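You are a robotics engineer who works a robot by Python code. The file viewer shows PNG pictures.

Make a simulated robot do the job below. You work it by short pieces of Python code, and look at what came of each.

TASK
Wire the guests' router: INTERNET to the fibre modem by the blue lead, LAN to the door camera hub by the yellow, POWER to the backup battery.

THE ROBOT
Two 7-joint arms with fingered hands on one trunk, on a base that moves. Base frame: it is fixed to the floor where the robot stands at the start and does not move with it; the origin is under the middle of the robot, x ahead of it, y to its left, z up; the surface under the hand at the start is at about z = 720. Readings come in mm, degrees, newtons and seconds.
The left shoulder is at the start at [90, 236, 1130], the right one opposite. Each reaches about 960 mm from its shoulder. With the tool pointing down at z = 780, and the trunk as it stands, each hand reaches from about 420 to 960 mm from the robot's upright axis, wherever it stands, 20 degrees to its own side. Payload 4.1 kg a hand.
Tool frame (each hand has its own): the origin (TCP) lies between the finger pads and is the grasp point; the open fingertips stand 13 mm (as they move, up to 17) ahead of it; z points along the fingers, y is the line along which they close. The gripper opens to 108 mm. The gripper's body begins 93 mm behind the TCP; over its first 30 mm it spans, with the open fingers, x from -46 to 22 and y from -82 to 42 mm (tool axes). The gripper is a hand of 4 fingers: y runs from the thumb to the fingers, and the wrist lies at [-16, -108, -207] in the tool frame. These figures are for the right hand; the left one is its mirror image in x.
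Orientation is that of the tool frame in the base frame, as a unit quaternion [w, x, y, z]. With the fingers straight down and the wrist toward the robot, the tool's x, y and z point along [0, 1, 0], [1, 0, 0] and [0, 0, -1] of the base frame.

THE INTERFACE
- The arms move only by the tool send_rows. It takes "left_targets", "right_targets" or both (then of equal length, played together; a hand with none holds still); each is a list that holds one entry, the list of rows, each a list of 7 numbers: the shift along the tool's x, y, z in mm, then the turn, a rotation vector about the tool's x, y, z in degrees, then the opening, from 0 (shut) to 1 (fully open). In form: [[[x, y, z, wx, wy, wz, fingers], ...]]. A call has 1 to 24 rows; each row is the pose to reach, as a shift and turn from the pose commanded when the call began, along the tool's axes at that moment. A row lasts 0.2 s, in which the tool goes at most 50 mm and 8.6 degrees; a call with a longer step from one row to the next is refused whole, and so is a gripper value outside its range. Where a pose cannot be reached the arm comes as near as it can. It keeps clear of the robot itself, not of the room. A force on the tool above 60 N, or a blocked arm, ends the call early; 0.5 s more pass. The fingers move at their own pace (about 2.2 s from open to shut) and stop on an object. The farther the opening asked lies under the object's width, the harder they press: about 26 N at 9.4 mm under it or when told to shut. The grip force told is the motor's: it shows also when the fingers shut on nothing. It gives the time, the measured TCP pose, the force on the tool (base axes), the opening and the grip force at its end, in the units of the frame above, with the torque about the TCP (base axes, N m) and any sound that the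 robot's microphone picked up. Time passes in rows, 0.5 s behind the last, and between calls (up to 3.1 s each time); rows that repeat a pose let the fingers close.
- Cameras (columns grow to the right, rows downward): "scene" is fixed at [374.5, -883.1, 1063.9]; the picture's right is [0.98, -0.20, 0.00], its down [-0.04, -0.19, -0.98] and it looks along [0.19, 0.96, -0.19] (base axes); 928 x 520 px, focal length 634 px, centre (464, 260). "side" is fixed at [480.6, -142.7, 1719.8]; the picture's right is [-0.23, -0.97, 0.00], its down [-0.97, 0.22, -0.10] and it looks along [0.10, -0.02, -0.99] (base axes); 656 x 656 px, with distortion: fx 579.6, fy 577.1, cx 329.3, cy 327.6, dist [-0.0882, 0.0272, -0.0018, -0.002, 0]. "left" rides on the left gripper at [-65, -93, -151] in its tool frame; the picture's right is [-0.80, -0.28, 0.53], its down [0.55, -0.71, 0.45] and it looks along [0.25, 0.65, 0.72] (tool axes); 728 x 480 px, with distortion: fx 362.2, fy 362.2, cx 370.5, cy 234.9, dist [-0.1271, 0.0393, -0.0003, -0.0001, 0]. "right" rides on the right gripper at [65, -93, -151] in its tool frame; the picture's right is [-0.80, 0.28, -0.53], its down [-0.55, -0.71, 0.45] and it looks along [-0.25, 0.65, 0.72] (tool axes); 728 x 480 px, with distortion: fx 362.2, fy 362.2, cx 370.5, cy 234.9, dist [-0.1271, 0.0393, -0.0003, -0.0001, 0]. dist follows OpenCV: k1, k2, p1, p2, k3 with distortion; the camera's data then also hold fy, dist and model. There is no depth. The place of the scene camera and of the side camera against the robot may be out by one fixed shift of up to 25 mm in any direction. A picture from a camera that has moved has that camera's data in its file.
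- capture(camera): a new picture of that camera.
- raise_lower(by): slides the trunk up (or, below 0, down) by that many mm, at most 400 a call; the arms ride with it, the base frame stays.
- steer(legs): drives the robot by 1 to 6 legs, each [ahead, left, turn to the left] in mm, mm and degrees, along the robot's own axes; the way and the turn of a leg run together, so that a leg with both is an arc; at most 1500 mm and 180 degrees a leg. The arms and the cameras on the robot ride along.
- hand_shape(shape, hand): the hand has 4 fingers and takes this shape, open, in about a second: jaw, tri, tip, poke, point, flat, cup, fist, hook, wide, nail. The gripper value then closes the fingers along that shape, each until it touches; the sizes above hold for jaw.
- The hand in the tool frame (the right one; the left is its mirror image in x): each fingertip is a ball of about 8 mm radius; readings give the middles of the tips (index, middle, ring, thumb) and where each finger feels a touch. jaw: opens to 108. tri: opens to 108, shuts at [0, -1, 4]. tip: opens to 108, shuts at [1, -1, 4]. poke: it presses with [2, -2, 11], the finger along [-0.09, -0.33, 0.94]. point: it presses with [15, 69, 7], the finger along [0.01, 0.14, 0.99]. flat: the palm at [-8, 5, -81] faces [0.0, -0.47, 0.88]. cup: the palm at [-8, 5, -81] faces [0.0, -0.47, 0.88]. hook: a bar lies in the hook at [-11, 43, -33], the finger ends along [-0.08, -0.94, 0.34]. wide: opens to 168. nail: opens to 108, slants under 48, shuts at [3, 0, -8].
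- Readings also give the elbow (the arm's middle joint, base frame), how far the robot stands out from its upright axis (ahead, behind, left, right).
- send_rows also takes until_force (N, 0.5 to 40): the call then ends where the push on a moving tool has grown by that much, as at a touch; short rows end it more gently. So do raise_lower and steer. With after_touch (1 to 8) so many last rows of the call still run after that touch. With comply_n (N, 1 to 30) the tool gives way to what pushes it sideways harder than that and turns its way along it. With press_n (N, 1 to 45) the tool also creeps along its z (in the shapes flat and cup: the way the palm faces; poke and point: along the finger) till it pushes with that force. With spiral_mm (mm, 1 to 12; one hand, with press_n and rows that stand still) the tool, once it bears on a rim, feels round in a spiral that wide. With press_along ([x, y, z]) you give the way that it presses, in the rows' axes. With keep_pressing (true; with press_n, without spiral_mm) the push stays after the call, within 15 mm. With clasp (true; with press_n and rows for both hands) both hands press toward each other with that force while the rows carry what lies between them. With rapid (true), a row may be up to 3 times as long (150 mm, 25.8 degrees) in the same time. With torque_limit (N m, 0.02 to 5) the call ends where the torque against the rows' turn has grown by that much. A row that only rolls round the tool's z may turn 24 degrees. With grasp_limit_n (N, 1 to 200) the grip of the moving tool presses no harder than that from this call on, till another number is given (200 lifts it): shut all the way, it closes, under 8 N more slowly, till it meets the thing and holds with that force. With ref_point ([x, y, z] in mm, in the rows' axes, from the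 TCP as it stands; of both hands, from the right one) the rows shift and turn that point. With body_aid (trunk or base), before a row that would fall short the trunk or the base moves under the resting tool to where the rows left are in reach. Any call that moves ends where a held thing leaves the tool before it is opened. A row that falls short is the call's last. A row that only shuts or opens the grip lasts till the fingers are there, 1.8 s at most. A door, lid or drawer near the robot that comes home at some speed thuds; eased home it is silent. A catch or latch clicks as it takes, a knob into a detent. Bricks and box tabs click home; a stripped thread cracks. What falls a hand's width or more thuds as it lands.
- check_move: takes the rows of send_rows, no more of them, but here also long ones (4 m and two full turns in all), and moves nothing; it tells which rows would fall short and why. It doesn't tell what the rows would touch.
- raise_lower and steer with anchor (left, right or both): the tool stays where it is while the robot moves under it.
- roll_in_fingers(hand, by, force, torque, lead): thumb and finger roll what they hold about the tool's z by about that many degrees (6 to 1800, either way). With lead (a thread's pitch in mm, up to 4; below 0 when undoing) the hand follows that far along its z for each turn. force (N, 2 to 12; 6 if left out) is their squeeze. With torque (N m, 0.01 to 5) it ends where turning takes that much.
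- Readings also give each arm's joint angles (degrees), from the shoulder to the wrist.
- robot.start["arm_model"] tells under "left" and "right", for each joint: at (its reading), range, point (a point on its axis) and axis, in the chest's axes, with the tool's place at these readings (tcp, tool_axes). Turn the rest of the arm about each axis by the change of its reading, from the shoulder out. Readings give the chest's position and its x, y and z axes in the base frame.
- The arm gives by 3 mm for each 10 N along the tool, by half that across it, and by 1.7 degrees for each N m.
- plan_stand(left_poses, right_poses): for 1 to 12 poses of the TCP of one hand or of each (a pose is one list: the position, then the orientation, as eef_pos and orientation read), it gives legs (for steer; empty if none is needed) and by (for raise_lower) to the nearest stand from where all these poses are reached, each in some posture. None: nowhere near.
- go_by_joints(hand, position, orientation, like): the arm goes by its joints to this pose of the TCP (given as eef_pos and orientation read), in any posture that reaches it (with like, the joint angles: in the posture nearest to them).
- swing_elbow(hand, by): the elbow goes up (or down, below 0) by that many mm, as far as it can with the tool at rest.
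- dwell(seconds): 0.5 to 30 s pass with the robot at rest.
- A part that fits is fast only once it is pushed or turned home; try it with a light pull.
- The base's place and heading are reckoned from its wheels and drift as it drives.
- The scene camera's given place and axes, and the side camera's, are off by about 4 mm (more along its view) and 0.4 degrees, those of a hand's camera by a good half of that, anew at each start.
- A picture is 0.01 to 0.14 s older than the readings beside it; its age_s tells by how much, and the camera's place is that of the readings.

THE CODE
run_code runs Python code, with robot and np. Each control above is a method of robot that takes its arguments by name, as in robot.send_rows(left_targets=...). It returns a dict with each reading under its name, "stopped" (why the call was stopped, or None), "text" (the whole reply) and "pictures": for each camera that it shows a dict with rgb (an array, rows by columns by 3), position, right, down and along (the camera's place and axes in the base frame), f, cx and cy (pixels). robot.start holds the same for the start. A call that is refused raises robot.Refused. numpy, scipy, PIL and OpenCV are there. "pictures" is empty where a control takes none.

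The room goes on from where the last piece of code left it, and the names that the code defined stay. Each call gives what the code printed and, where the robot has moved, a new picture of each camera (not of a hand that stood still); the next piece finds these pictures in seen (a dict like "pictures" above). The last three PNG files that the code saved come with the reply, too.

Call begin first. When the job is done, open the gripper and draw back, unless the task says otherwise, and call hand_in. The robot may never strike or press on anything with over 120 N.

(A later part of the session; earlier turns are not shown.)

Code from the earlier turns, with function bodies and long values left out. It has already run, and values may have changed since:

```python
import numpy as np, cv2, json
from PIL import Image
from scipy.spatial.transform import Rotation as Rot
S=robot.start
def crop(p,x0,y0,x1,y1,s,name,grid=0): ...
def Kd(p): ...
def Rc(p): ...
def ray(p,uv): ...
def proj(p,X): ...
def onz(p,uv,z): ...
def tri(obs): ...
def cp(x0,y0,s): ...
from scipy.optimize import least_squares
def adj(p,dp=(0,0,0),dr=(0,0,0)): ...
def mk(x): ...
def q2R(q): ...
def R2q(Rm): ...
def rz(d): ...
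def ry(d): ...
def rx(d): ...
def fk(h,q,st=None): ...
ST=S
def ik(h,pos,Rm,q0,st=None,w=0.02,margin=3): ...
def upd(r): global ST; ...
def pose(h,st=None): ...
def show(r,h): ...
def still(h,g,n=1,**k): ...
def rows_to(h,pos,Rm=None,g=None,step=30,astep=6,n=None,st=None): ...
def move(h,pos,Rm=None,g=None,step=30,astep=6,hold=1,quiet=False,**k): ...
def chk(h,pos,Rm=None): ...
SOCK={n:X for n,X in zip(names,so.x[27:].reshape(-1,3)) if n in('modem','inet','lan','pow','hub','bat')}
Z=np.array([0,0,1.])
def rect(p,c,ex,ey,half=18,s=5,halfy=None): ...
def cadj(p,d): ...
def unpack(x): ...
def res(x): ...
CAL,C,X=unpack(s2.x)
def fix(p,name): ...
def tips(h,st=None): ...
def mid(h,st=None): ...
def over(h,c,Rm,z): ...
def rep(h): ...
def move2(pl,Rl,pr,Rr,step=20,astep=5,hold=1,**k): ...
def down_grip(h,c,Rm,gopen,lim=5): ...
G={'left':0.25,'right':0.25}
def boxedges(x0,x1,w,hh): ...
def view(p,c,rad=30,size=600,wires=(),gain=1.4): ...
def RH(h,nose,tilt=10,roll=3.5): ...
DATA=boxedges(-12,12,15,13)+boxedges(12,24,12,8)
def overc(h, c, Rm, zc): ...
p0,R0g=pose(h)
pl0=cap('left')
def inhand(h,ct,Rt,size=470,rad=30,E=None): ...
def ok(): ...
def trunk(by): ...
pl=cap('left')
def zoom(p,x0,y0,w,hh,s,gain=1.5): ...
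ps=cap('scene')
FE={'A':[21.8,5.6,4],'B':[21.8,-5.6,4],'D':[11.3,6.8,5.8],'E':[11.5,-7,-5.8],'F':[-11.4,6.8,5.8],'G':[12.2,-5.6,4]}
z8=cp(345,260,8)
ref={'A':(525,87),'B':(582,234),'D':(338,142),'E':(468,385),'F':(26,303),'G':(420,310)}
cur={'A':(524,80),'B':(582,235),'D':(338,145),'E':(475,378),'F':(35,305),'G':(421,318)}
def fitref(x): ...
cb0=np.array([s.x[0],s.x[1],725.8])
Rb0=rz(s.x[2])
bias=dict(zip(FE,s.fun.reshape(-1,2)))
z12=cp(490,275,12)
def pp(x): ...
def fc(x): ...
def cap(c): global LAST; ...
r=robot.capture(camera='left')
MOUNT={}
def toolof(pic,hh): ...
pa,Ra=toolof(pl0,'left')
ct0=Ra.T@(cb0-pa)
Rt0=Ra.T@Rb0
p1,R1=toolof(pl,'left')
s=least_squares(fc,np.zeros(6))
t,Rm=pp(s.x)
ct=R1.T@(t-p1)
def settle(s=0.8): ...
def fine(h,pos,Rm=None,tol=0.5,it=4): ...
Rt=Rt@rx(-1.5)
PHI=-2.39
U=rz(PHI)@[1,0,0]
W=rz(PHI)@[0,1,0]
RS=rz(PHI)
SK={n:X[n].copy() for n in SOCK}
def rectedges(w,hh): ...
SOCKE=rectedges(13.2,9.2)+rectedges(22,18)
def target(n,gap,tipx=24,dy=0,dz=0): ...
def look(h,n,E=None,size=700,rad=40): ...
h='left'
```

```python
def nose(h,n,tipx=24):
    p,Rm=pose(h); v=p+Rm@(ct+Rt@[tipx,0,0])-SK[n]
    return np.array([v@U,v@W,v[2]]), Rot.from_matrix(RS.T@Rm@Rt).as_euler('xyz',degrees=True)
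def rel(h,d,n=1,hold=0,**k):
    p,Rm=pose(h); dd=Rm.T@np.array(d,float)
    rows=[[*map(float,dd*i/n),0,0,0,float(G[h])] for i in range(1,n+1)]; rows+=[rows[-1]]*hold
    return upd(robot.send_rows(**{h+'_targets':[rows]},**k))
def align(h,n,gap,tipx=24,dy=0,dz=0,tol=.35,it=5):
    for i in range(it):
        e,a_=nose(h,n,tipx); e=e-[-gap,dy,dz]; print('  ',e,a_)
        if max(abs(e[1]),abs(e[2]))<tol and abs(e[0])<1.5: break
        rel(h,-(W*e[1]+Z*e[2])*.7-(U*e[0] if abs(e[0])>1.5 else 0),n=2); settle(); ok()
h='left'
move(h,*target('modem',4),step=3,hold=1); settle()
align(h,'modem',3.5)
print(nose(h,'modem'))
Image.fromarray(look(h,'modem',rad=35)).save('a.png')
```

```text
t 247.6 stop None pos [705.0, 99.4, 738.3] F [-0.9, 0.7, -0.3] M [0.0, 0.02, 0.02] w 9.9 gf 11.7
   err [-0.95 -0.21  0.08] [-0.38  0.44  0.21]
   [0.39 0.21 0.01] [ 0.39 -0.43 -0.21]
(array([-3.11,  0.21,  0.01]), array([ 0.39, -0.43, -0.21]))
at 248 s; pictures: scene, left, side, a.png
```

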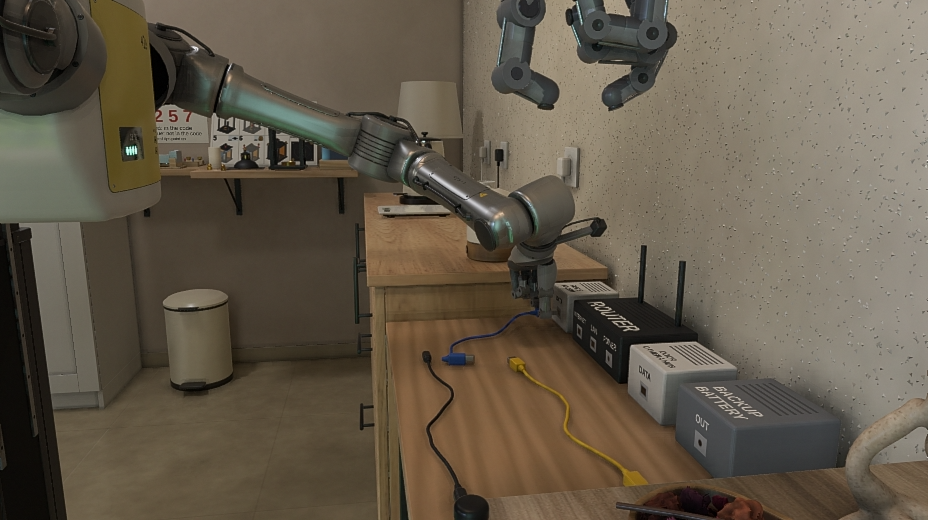

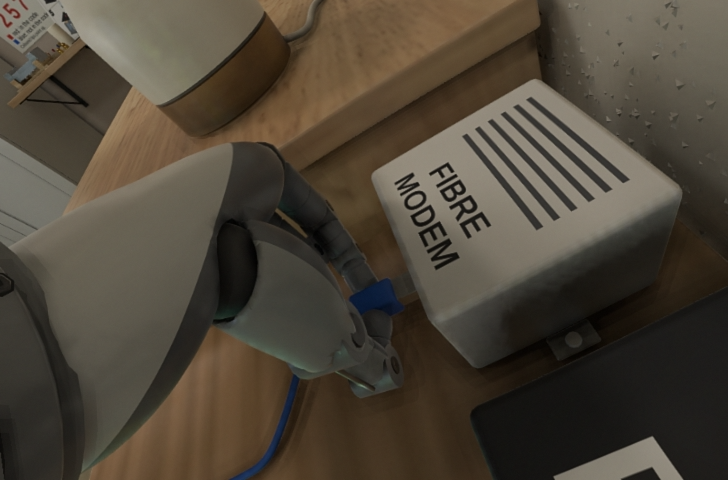

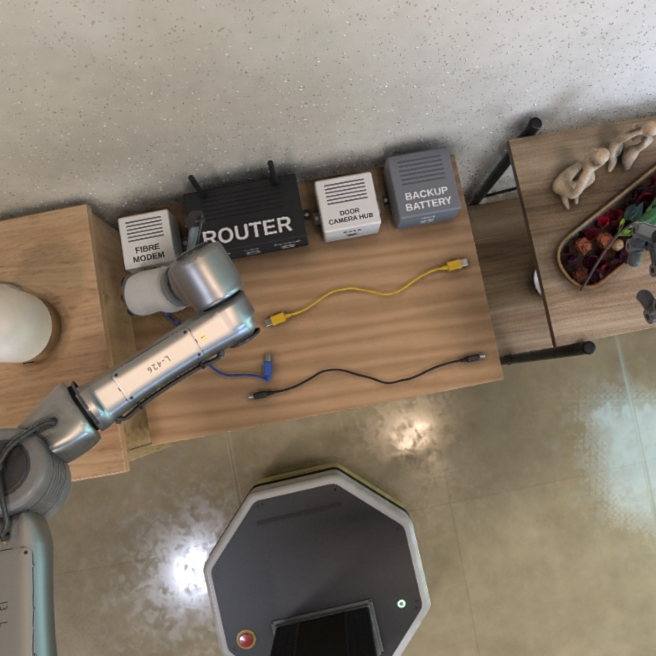

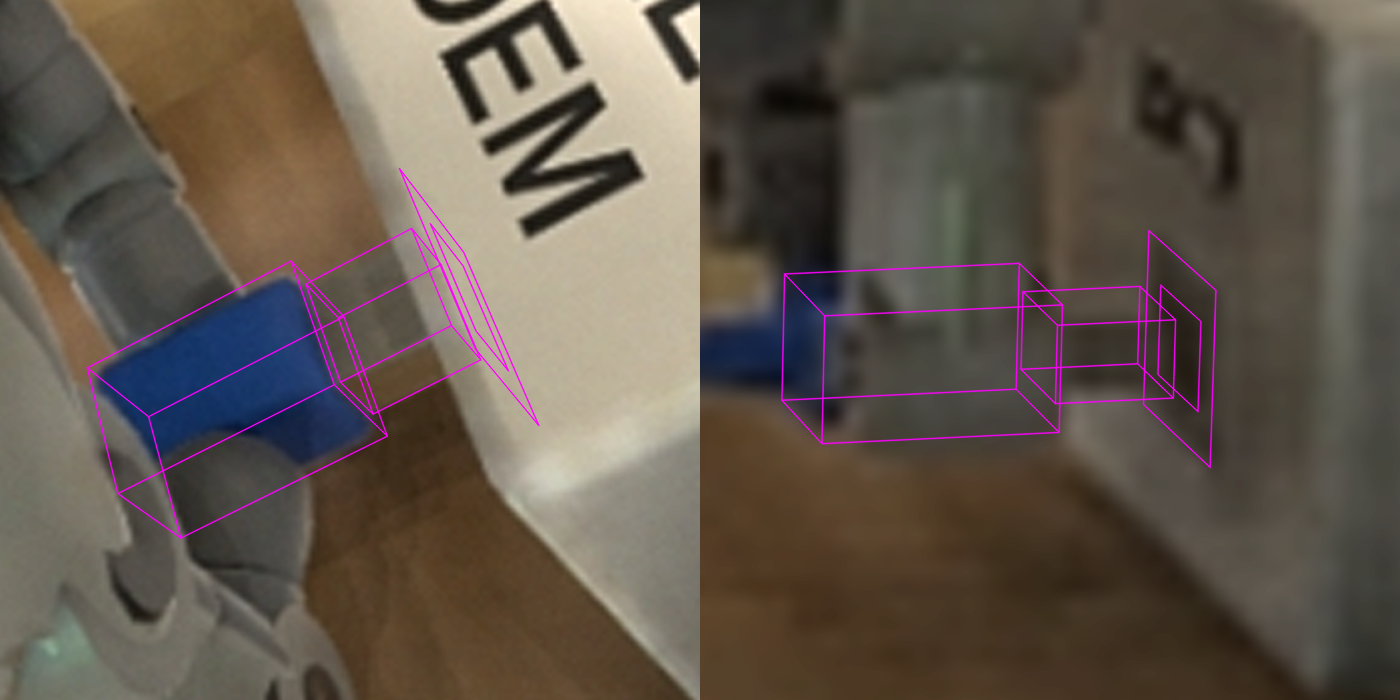

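```python
def sounds(r): return [l for l in r['text'].split('\n') if any(k in l.lower() for k in('sound','hear','click','thud','microph'))]
def meanF(h): return RS.T@np.array(ST.get(h+'_mean force',ST[h+'_force']))
def steps(h,n,k,d=1.5,fmax=3.5,tipx=24):
    for i in range(k):
        r=rel(h,U*d,n=2); s=sounds(r); st=r['stopped']; r2=settle(1.0); F=meanF(h)
        print(*nose(h,n,tipx),'F',F,'w',ST[h+'_width'],'gf',ST[h+'_finger_force'],st,s+sounds(r2))
        if st or -F[0]>fmax or np.linalg.norm(F[1:])>fmax or s or sounds(r2): break
steps('left','modem',8)
Image.fromarray(look('left','modem',rad=35)).save('a.png')
```

```text
[-2.29 -0.11  1.36] [ 0.28 -0.31 -0.33] F [-0.13 -0.25 -0.08] w 9.9 gf 12.3 None []
[-1.89 -0.29  0.66] [ 0.28 -0.31 -0.33] F [ 0.18 -0.09 -0.01] w 10.6 gf 11.8 None []
[1.29 0.65 1.21] [ 0.16 -0.2  -0.33] F [ 0.16 -0.02 -0.63] w 10.8 gf 11.2 None []
[1.5  0.02 0.02] [ 0.17 -0.44 -0.22] F [-1.5  -0.09 -0.61] w 10.6 gf 12.2 None []
[ 2.53 -0.74  0.42] [ 0.17 -0.44 -0.22] F [-2.95  0.31 -0.84] w 9.7 gf 25.9 None []
[ 4.02 -0.38 -0.78] [ 0.17 -0.44 -0.22] F [-4.94 -0.23 -0.71] w 9.6 gf 26.2 None []
at 260 s; pictures: scene, left, side, a.png
```

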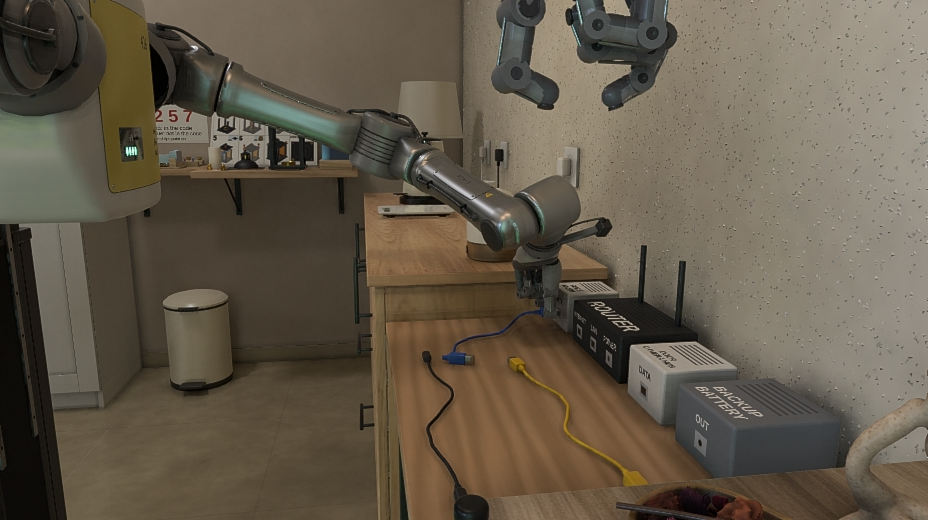

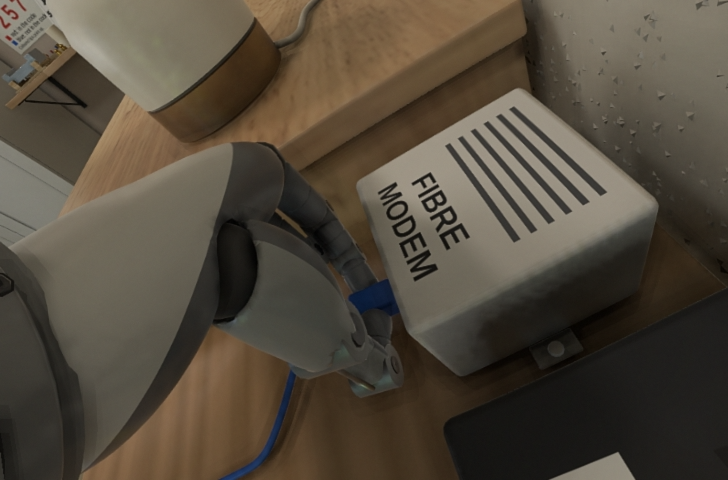

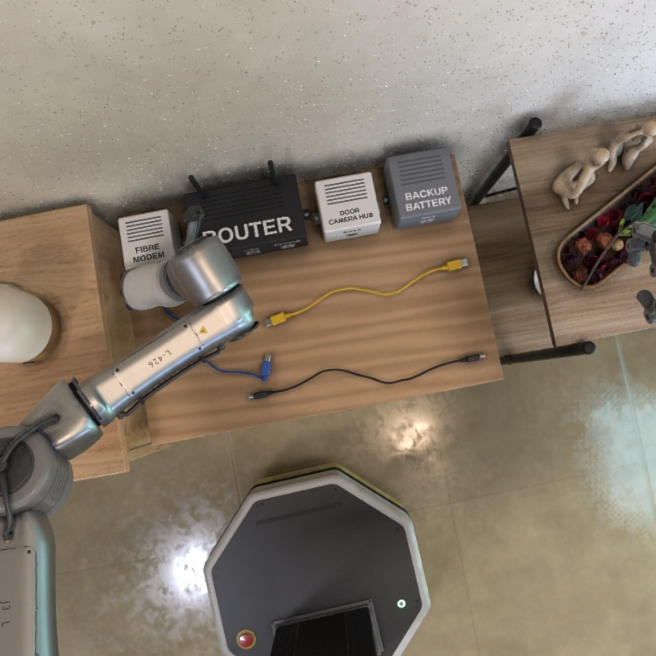

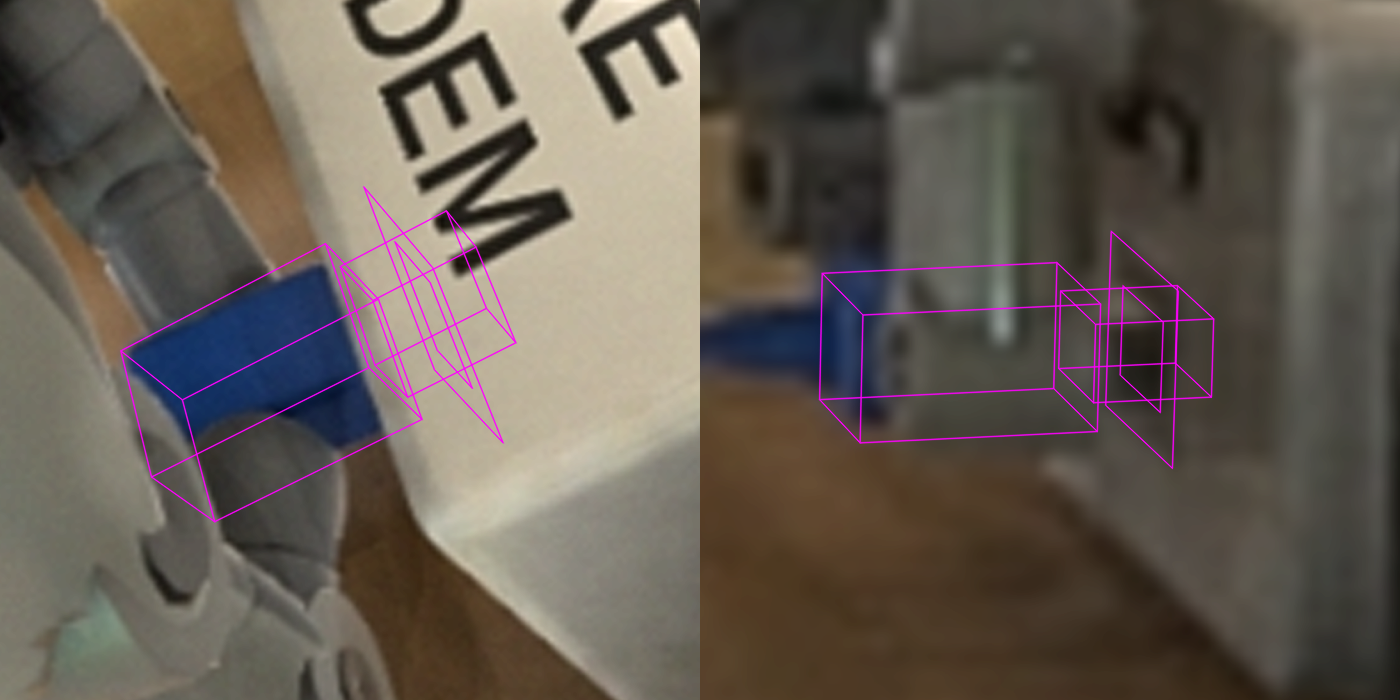

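```python
h='left'
rel(h,-Z*1.0,n=2); settle(1); print(*nose(h,'modem'),meanF(h))
pA=cap(h)
steps('left','modem',4,fmax=9)
Image.fromarray(look('left','modem',rad=35)).save('a.png')
```

```text
[ 4.08 -1.58 -0.64] [ 0.16 -0.32 -0.22] [-1.54  0.59  0.17]
[ 6.92  0.14 -0.1 ] [ 0.27 -0.2  -0.21] F [-2.14 -0.29 -0.3 ] w 9.9 gf 12.4 None []
[ 8.94 -0.59 -1.85] [ 0.39 -0.31 -0.21] F [-2.26 -0.93 -0.07] w 10.5 gf 21.1 None []
[ 9.6  -2.   -0.14] [ 0.17 -0.32 -0.33] F [-3.95 -1.65 -0.59] w 9.6 gf 25.9 None []
[ 9.68 -1.86 -0.24] [ 0.17 -0.32 -0.45] F [-5.41 -2.55  0.21] w 9.5 gf 25.9 None []
at 269 s; pictures: scene, left, side, a.png
```

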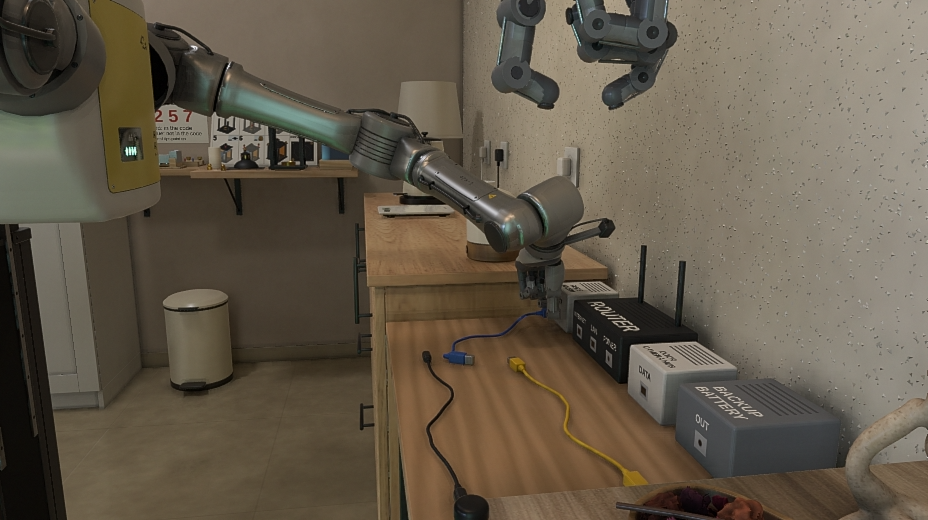

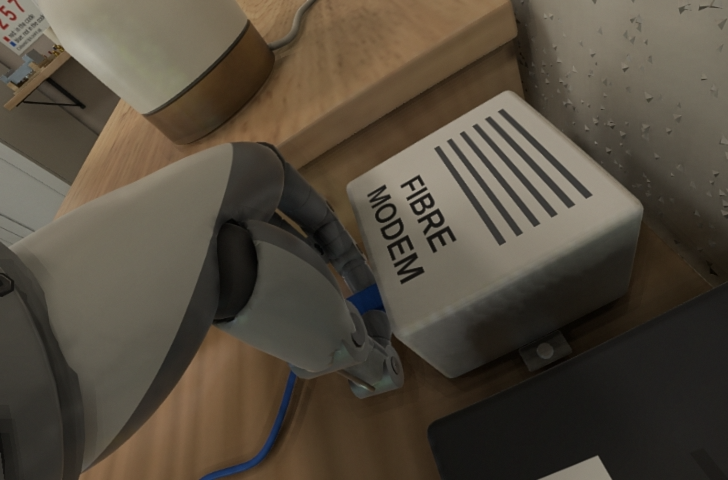

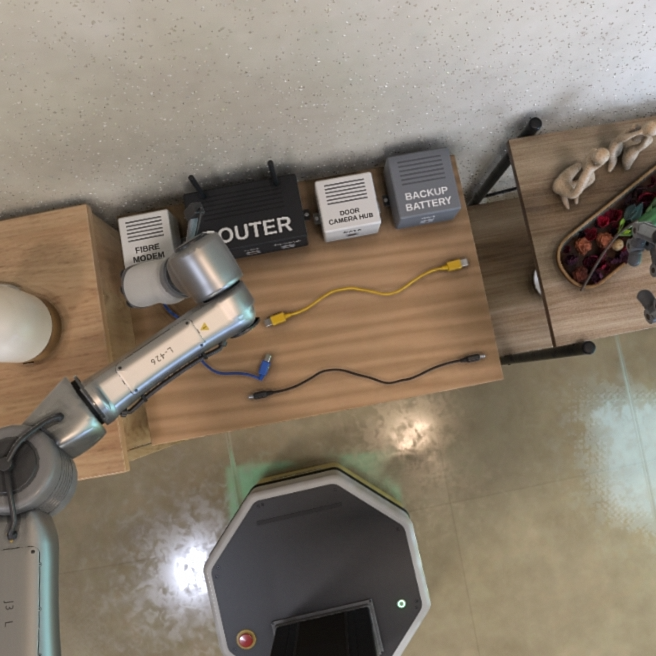

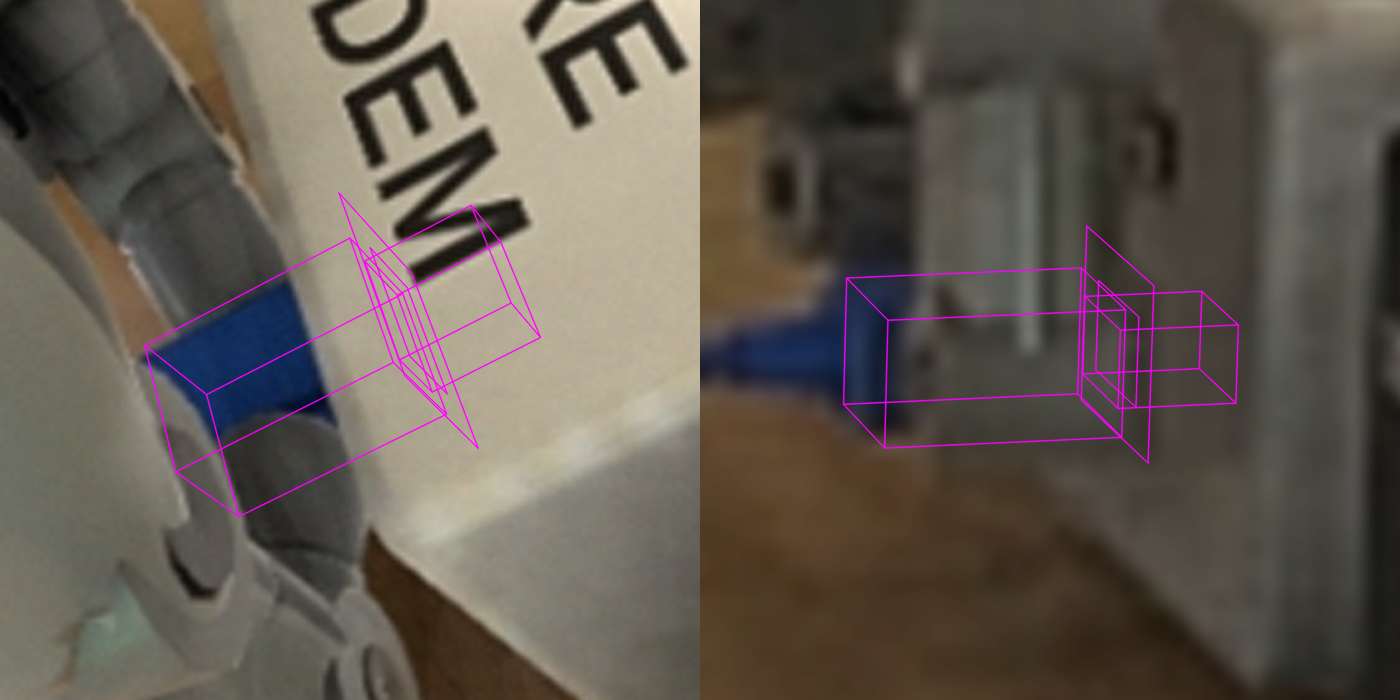

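```python
def push(h,n,k,d=1.2,fmax=15,tipx=24,comp=0.35):
    for i in range(k):
        F=meanF(h); lat=np.clip(F[1:]*comp,-1,1)*(np.abs(F[1:])>.7)
        r=rel(h,U*d+W*lat[0]+Z*lat[1],n=2); s=sounds(r); st=r['stopped']; r2=settle(1.0); F=meanF(h)
        print(*nose(h,n,tipx),'F',F,'w',ST[h+'_width'],'gf',ST[h+'_finger_force'],st,s+sounds(r2))
        if st or -F[0]>fmax or s or sounds(r2): break
push('left','modem',6,fmax=12)
print(ST['text'])
Image.fromarray(look('left','modem',rad=35)).save('a.png')
```

```text
[11.09 -1.94 -1.14] [ 0.17 -0.32 -0.33] F [-9.7  -0.64  0.59] w 9.5 gf 26.6 None []
[11.49 -1.82 -1.34] [ 0.17 -0.32 -0.33] F [-11.34  -0.96   0.98] w 9.5 gf 25.9 None []
[11.28 -1.41 -0.23] [ 0.04 -0.33 -0.11] F [-13.25   0.99  -0.21] w 9.5 gf 26.5 None []
clock: 274.1
left_eef_pos: [719.3, 97.2, 738.0]
left_orientation: [0.055, 0.005, 0.998, 0.017]
left_force: [-14.0, 2.1, -0.8]
left_mean force: [-13.2, 1.54, -0.21]
left_moment: [0.0, -0.05, 0.02]
left_width: 9.5
left_finger_force: 26.5
left_shape: nail
left_fingertips: [[-4.2, 10.4, -7.2], [8.6, -2.0, -64.4], [27.0, -3.7, -71.8], [-1.5, -13.0, -9.9]]
left_touch: [[-3.8, 6.4, -7.2], -, -, [-0.4, -8.0, -7.6]]
left_joint angles: [71.4, 15.7, -83.5, 64.1, 55.7, -105.3, 155.6]
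left_elbow: [455.2, 227.0, 1019.4]
right_eef_pos: [519.5, -518.0, 1059.0]
right_orientation: [0.002, 0.721, 0.693, 0.001]
right_force: [0.6, 0.5, 0.0]
right_mean force: [0.22, 0.18, 0.16]
right_moment: [0.04, -0.01, 0.0]
right_width: 27.2
right_finger_force: 0.1
right_shape: nail
right_fingertips: [[0.7, 21.7, -8.1], [-9.6, -4.4, -51.4], [-27.6, -6.9, -60.0], [0.1, -21.2, -8.8]]
right_joint angles: [-6.6, 95.4, 22.3, 121.7, 81.5, -69.9, 36.6]
right_elbow: [88.5, -617.9, 1177.0]
trunk travel left (down, up): [-639.0, 301.0]
robot x, y, heading: [-0.2, 0.4, -0.0]
stands out: [782.0, 289.0, 315.0, 696.0]
chest position: [2.4, -1.8, 1132.5]
chest axes: [[1.0, 0.0, -0.0022], [0.0, 1.0, 0.0019], [0.0022, -0.0019, 1.0]]
at 274 s; pictures: scene, side, a.png
```

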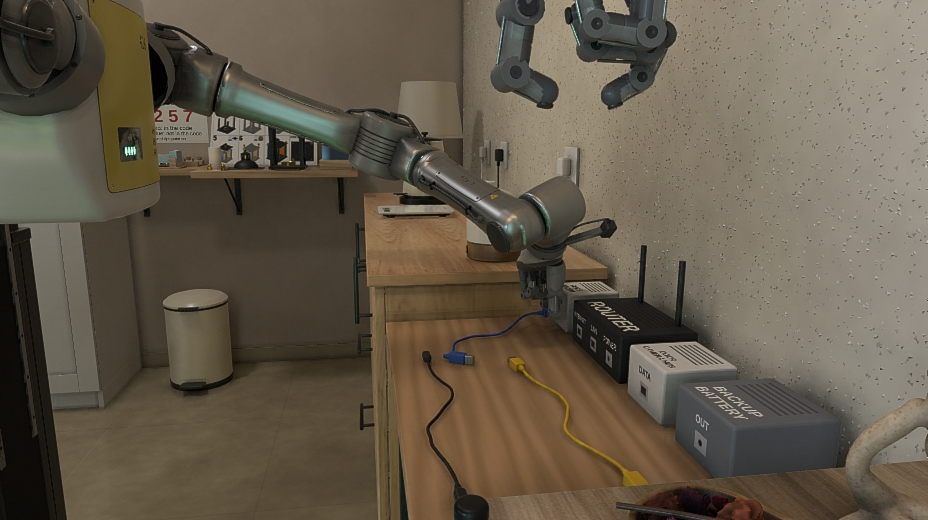

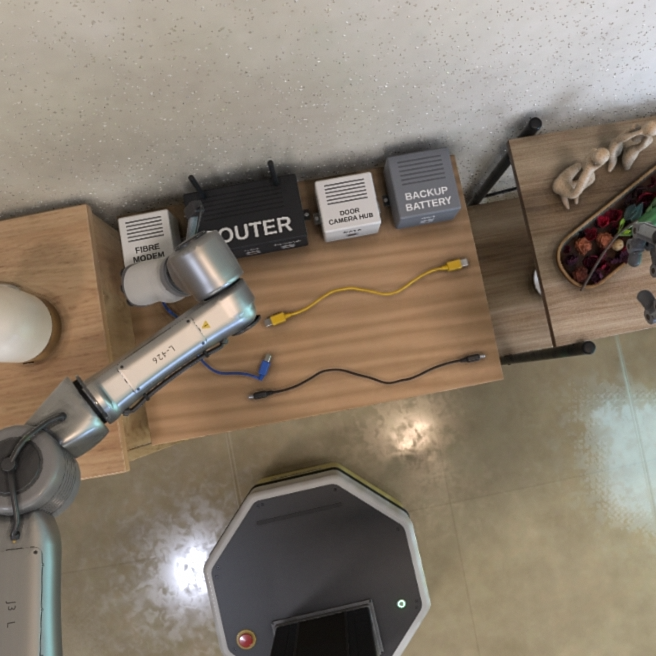

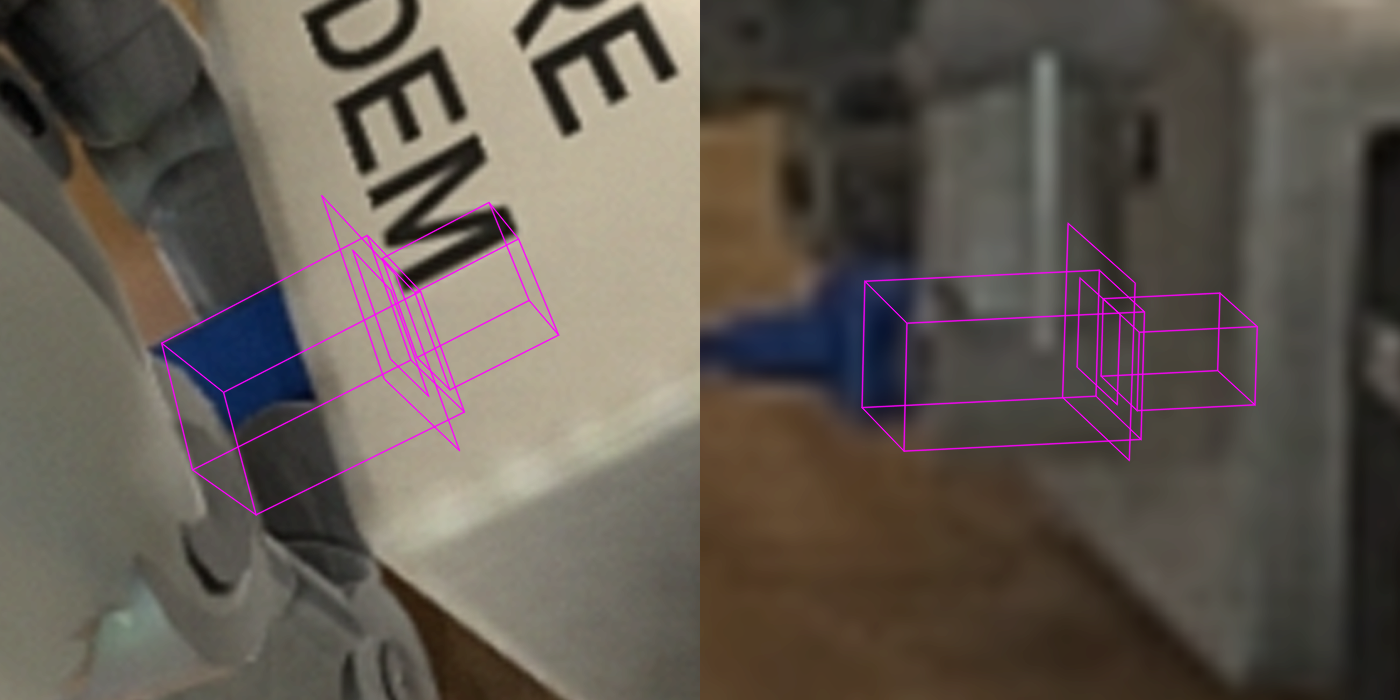

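```python
push('left','modem',5,fmax=19)
print([l for l in ST['text'].split('\n') if 'touch' in l or 'tips' in l])
Image.fromarray(look('left','modem',rad=35)).save('a.png')
```

```text
[12.61  0.29 -1.73] [ 0.05 -0.33 -0.23] F [-10.85   0.64  -0.76] w 9.5 gf 25.9 None []
[14.37 -0.9  -1.84] [ 0.27 -0.32 -0.1 ] F [-9.85  0.77  1.02] w 9.6 gf 25.8 None ['heard: snap']
['left_fingertips: [[-4.2, 10.4, -7.2], [8.6, -2.0, -64.4], [27.0, -3.7, -71.8], [-1.5, -13.0, -9.9]]', 'left_touch: [[-4.4, 7.4, -7.2], -, -, [-0.1, -8.2, -6.9]]', 'right_fingertips: [[0.7, 21.7, -8.1], [-9.6, -4.4, -51.4], [-27.6, -6.9, -60.0], [0.1, -21.2, -8.8]]']
at 277 s; pictures: scene, left, side, a.png
```

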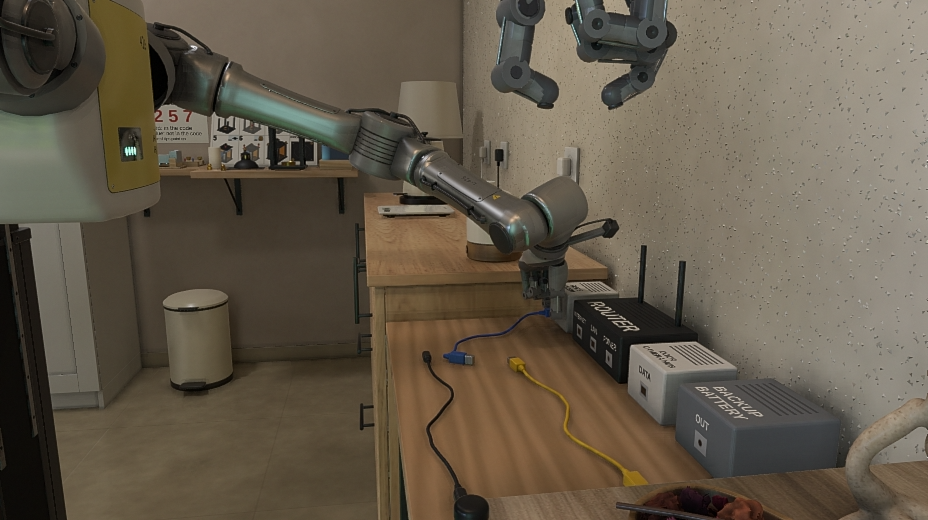

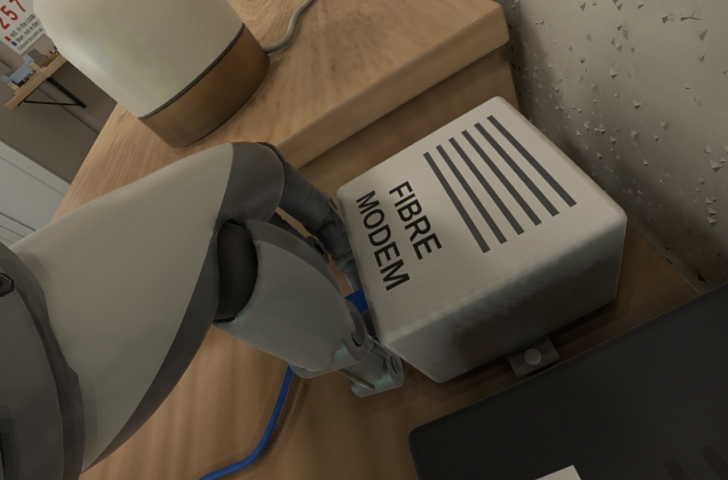

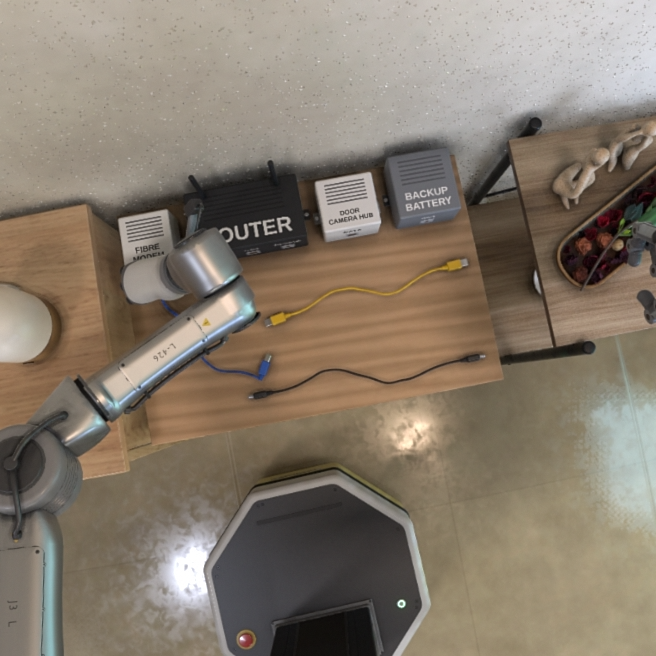

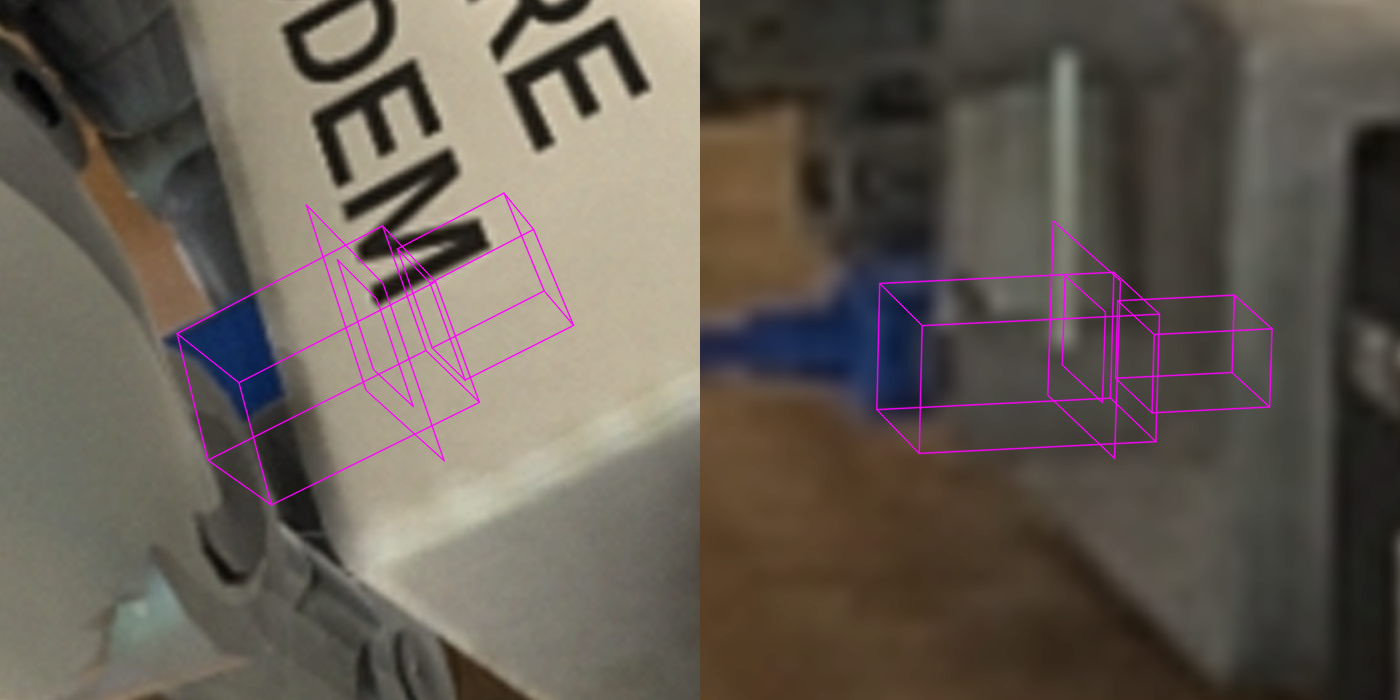

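```python
def pulltest(h,n,tipx=24,f=2.5,k=9,d=1.0):
    for i in range(k):
        F=meanF(h); lat=np.clip(F[1:]*.3,-.6,.6)*(np.abs(F[1:])>.7)
        r=rel(h,-U*d+W*lat[0]+Z*lat[1],n=2); s=sounds(r); r2=settle(1.0); F=meanF(h)
        print(nose(h,n,tipx)[0],'F',F,'gf',ST[h+'_finger_force'],r['stopped'],s+sounds(r2))
        if F[0]>f: return True
    return False
print(pulltest('left','modem'))
```

```text
[14.26 -1.02 -1.44] F [-5.48 -0.16 -1.09] gf 26.0 None []
[14.26 -1.02 -1.54] F [-5.18 -0.6   0.49] gf 26.3 None []
[14.16 -1.02 -1.44] F [-2.9  -0.81  0.41] gf 26.3 None []
[13.75 -1.08 -1.43] F [ 1.67 -1.47  0.16] gf 25.7 None []
[13.66 -1.13 -1.64] F [ 6.   -0.76 -0.84] gf 26.3 None []
True
at 287 s; pictures: scene, side
```

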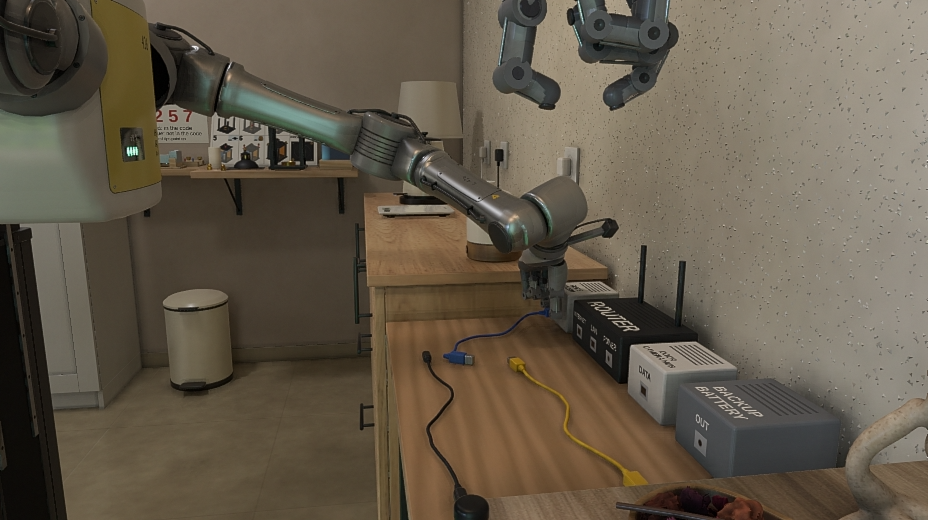

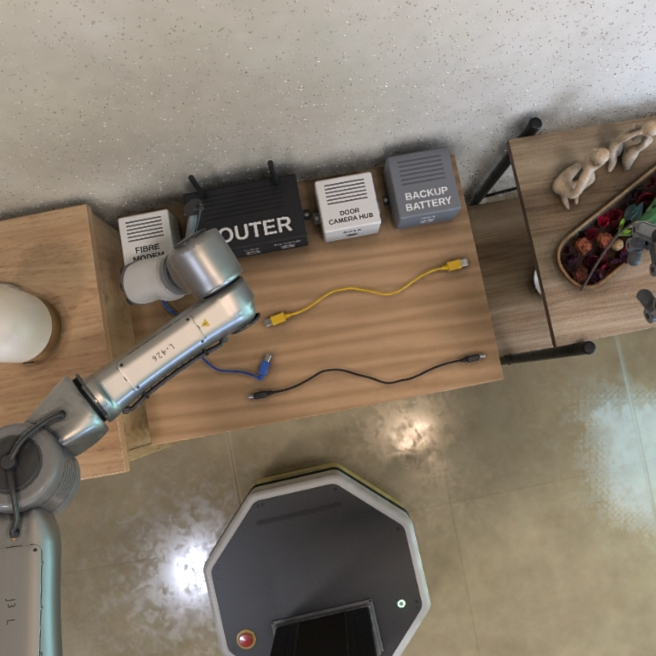

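```python
h='left'
rel(h,U*2.0,n=2); settle(); print(meanF(h),sounds(ST))
G[h]=.26; r=still(h,.26,5); rep(h)
rel(h,-U*6+Z*25,n=5); rep(h); ok()
rel(h,-U*25+Z*35,n=4); ok()
move(h,[620,20,810],RH(h,-30),step=15); ok()
settle(); pa=cap('left')
move(h,[560,0,800],RH(h,-75),step=15); ok(); settle()
pb=cap('left'); ps=cap('scene'); pd=cap('side')
Image.fromarray(np.hstack([view(pb,[535,-50,726],rad=50,size=470)[0],view(ps,[535,-50,726],rad=50,size=470)[0],view(ps,SK['modem'],rad=50,size=470)[0]])).save('a.png')
Image.fromarray(pa['rgb']).save('b.png')
```

```text
[-1.16 -1.14  0.22] []
t 290.8 stop None pos [722.1, 97.9, 736.6] F [-0.3, 0.4, -0.1] M [0.01, -0.01, 0.0] w 29.1 gf 0.1
   tips [-1.2, 22.9, -7.0] [-0.4, -23.3, -9.2] touch None []
t 292.2 stop None pos [716.7, 97.1, 763.6] F [-0.2, -0.3, -0.6] M [0.0, 0.01, -0.03] w 29.1 gf 0.1
   tips [-1.2, 22.9, -7.0] [-0.4, -23.3, -9.2] touch None []
t 295.4 stop None pos [620.2, 19.1, 811.2] F [0.7, 0.1, 0.4] M [0.04, -0.02, 0.0] w 29.1 gf 0.1
   err [-0.2  0.9 -1.2] [-0.    0.   -0.14]
t 298.4 stop None pos [560.8, 1.3, 799.4] F [0.1, -0.1, 0.4] M [0.0, 0.02, 0.01] w 29.1 gf 0.1
   err [-0.8 -1.3  0.6] [-0.1  -0.16 -0.06]
at 299 s; pictures: scene, left, side, a.png, b.png
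```

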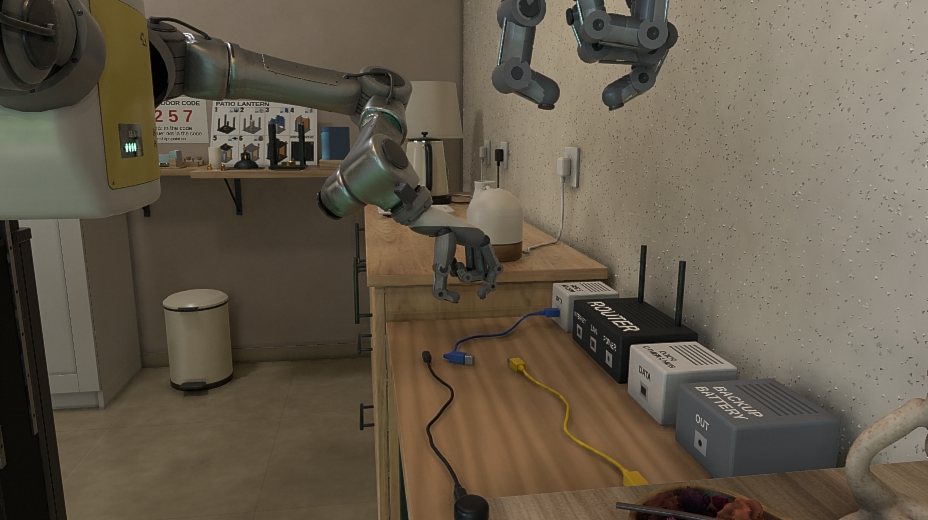

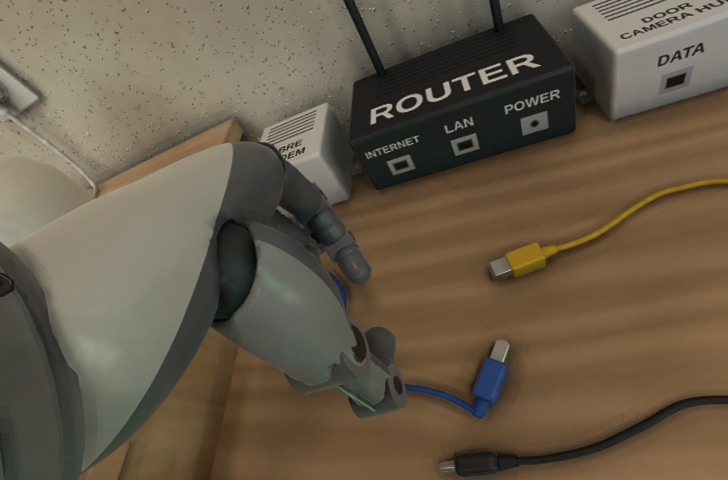

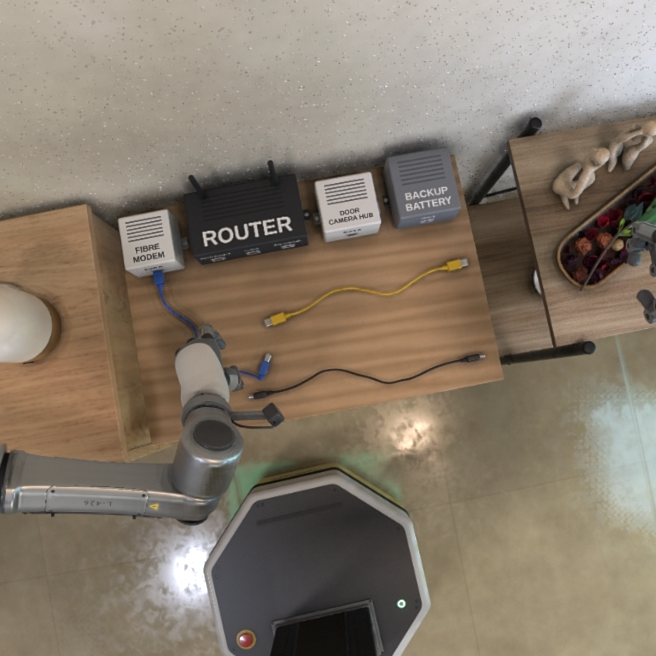

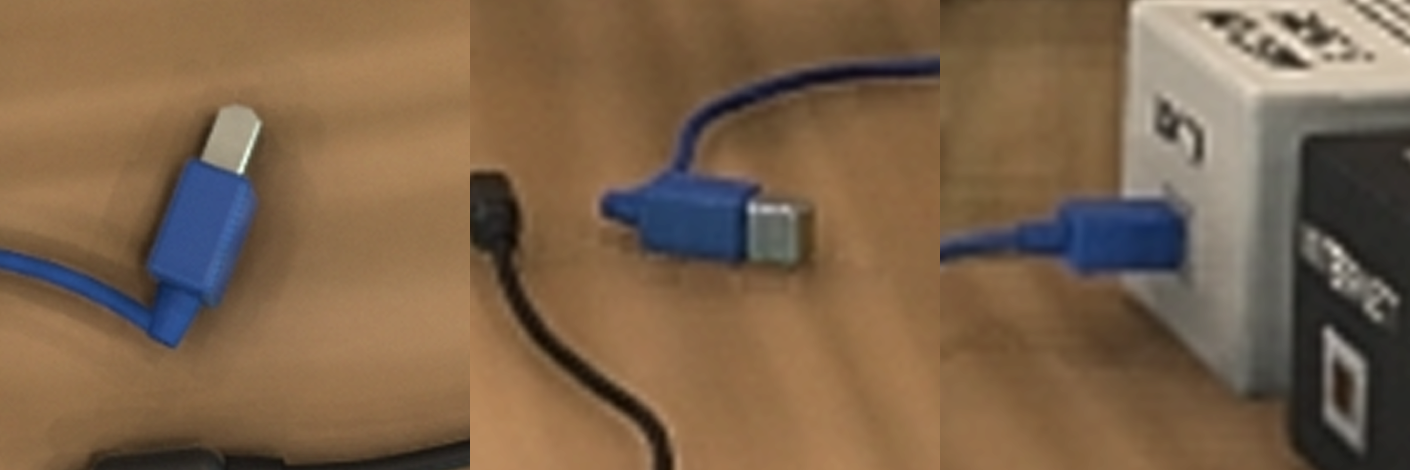

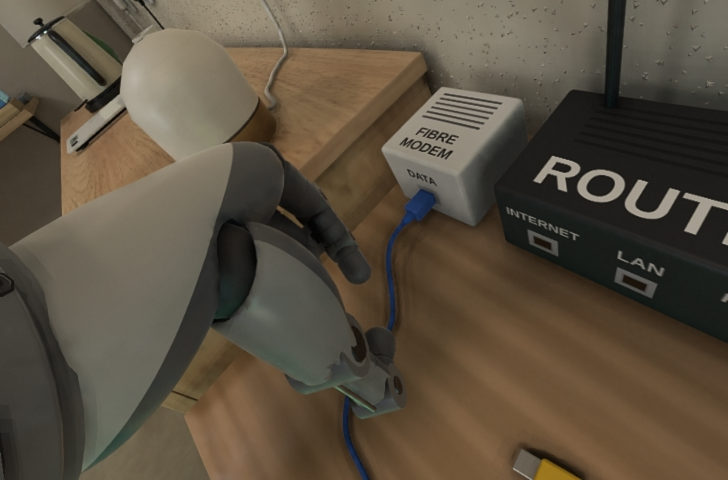

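```python
h='left'
move(h,[560,70,790],RH(h,-95),step=15); ok(); settle(); pc=cap('left')
move(h,[545,-50,790],RH(h,-50),step=15); ok(); settle()
move(h,[535,-50,765],RH(h,-30),step=15); ok(); settle(); pe=cap('left')
print(ST['left_elbow'],ST['left_joint angles'])
c0=np.array([535,-54,727.])
v1,f1=view(pb,c0,rad=35,size=470,gain=1.6); v2,f2=view(pc,c0,rad=35,size=470,gain=1.6); v3,f3=view(pe,c0,rad=35,size=470,gain=1.6)
Image.fromarray(np.hstack([v1,v2,v3])).save('a.png')
```

```text
t 300.8 stop None pos [559.9, 68.5, 790.1] F [0.7, 0.3, -0.2] M [0.05, 0.0, -0.03] w 29.0 gf 0.0
   err [ 0.1  1.5 -0.1] [-0.07  0.22  0.21]
t 303.9 stop None pos [545.2, -50.2, 789.1] F [-0.3, 0.3, 1.0] M [-0.02, 0.01, -0.01] w 29.0 gf 0.0
   err [-0.2  0.2  0.9] [ 0.41 -0.17 -0.12]
t 306.0 stop None pos [534.9, -49.9, 766.9] F [0.7, 0.3, -0.3] M [0.0, 0.01, -0.01] w 29.0 gf 0.0
   err [ 0.1 -0.1 -1.9] [ 0.06 -0.14 -0.02]
[456.6, 208.3, 1030.5] [73.7, 12.9, -92.4, 105.9, 52.4, -115.8, 171.9]
at 307 s; pictures: scene, left, side, a.png
```

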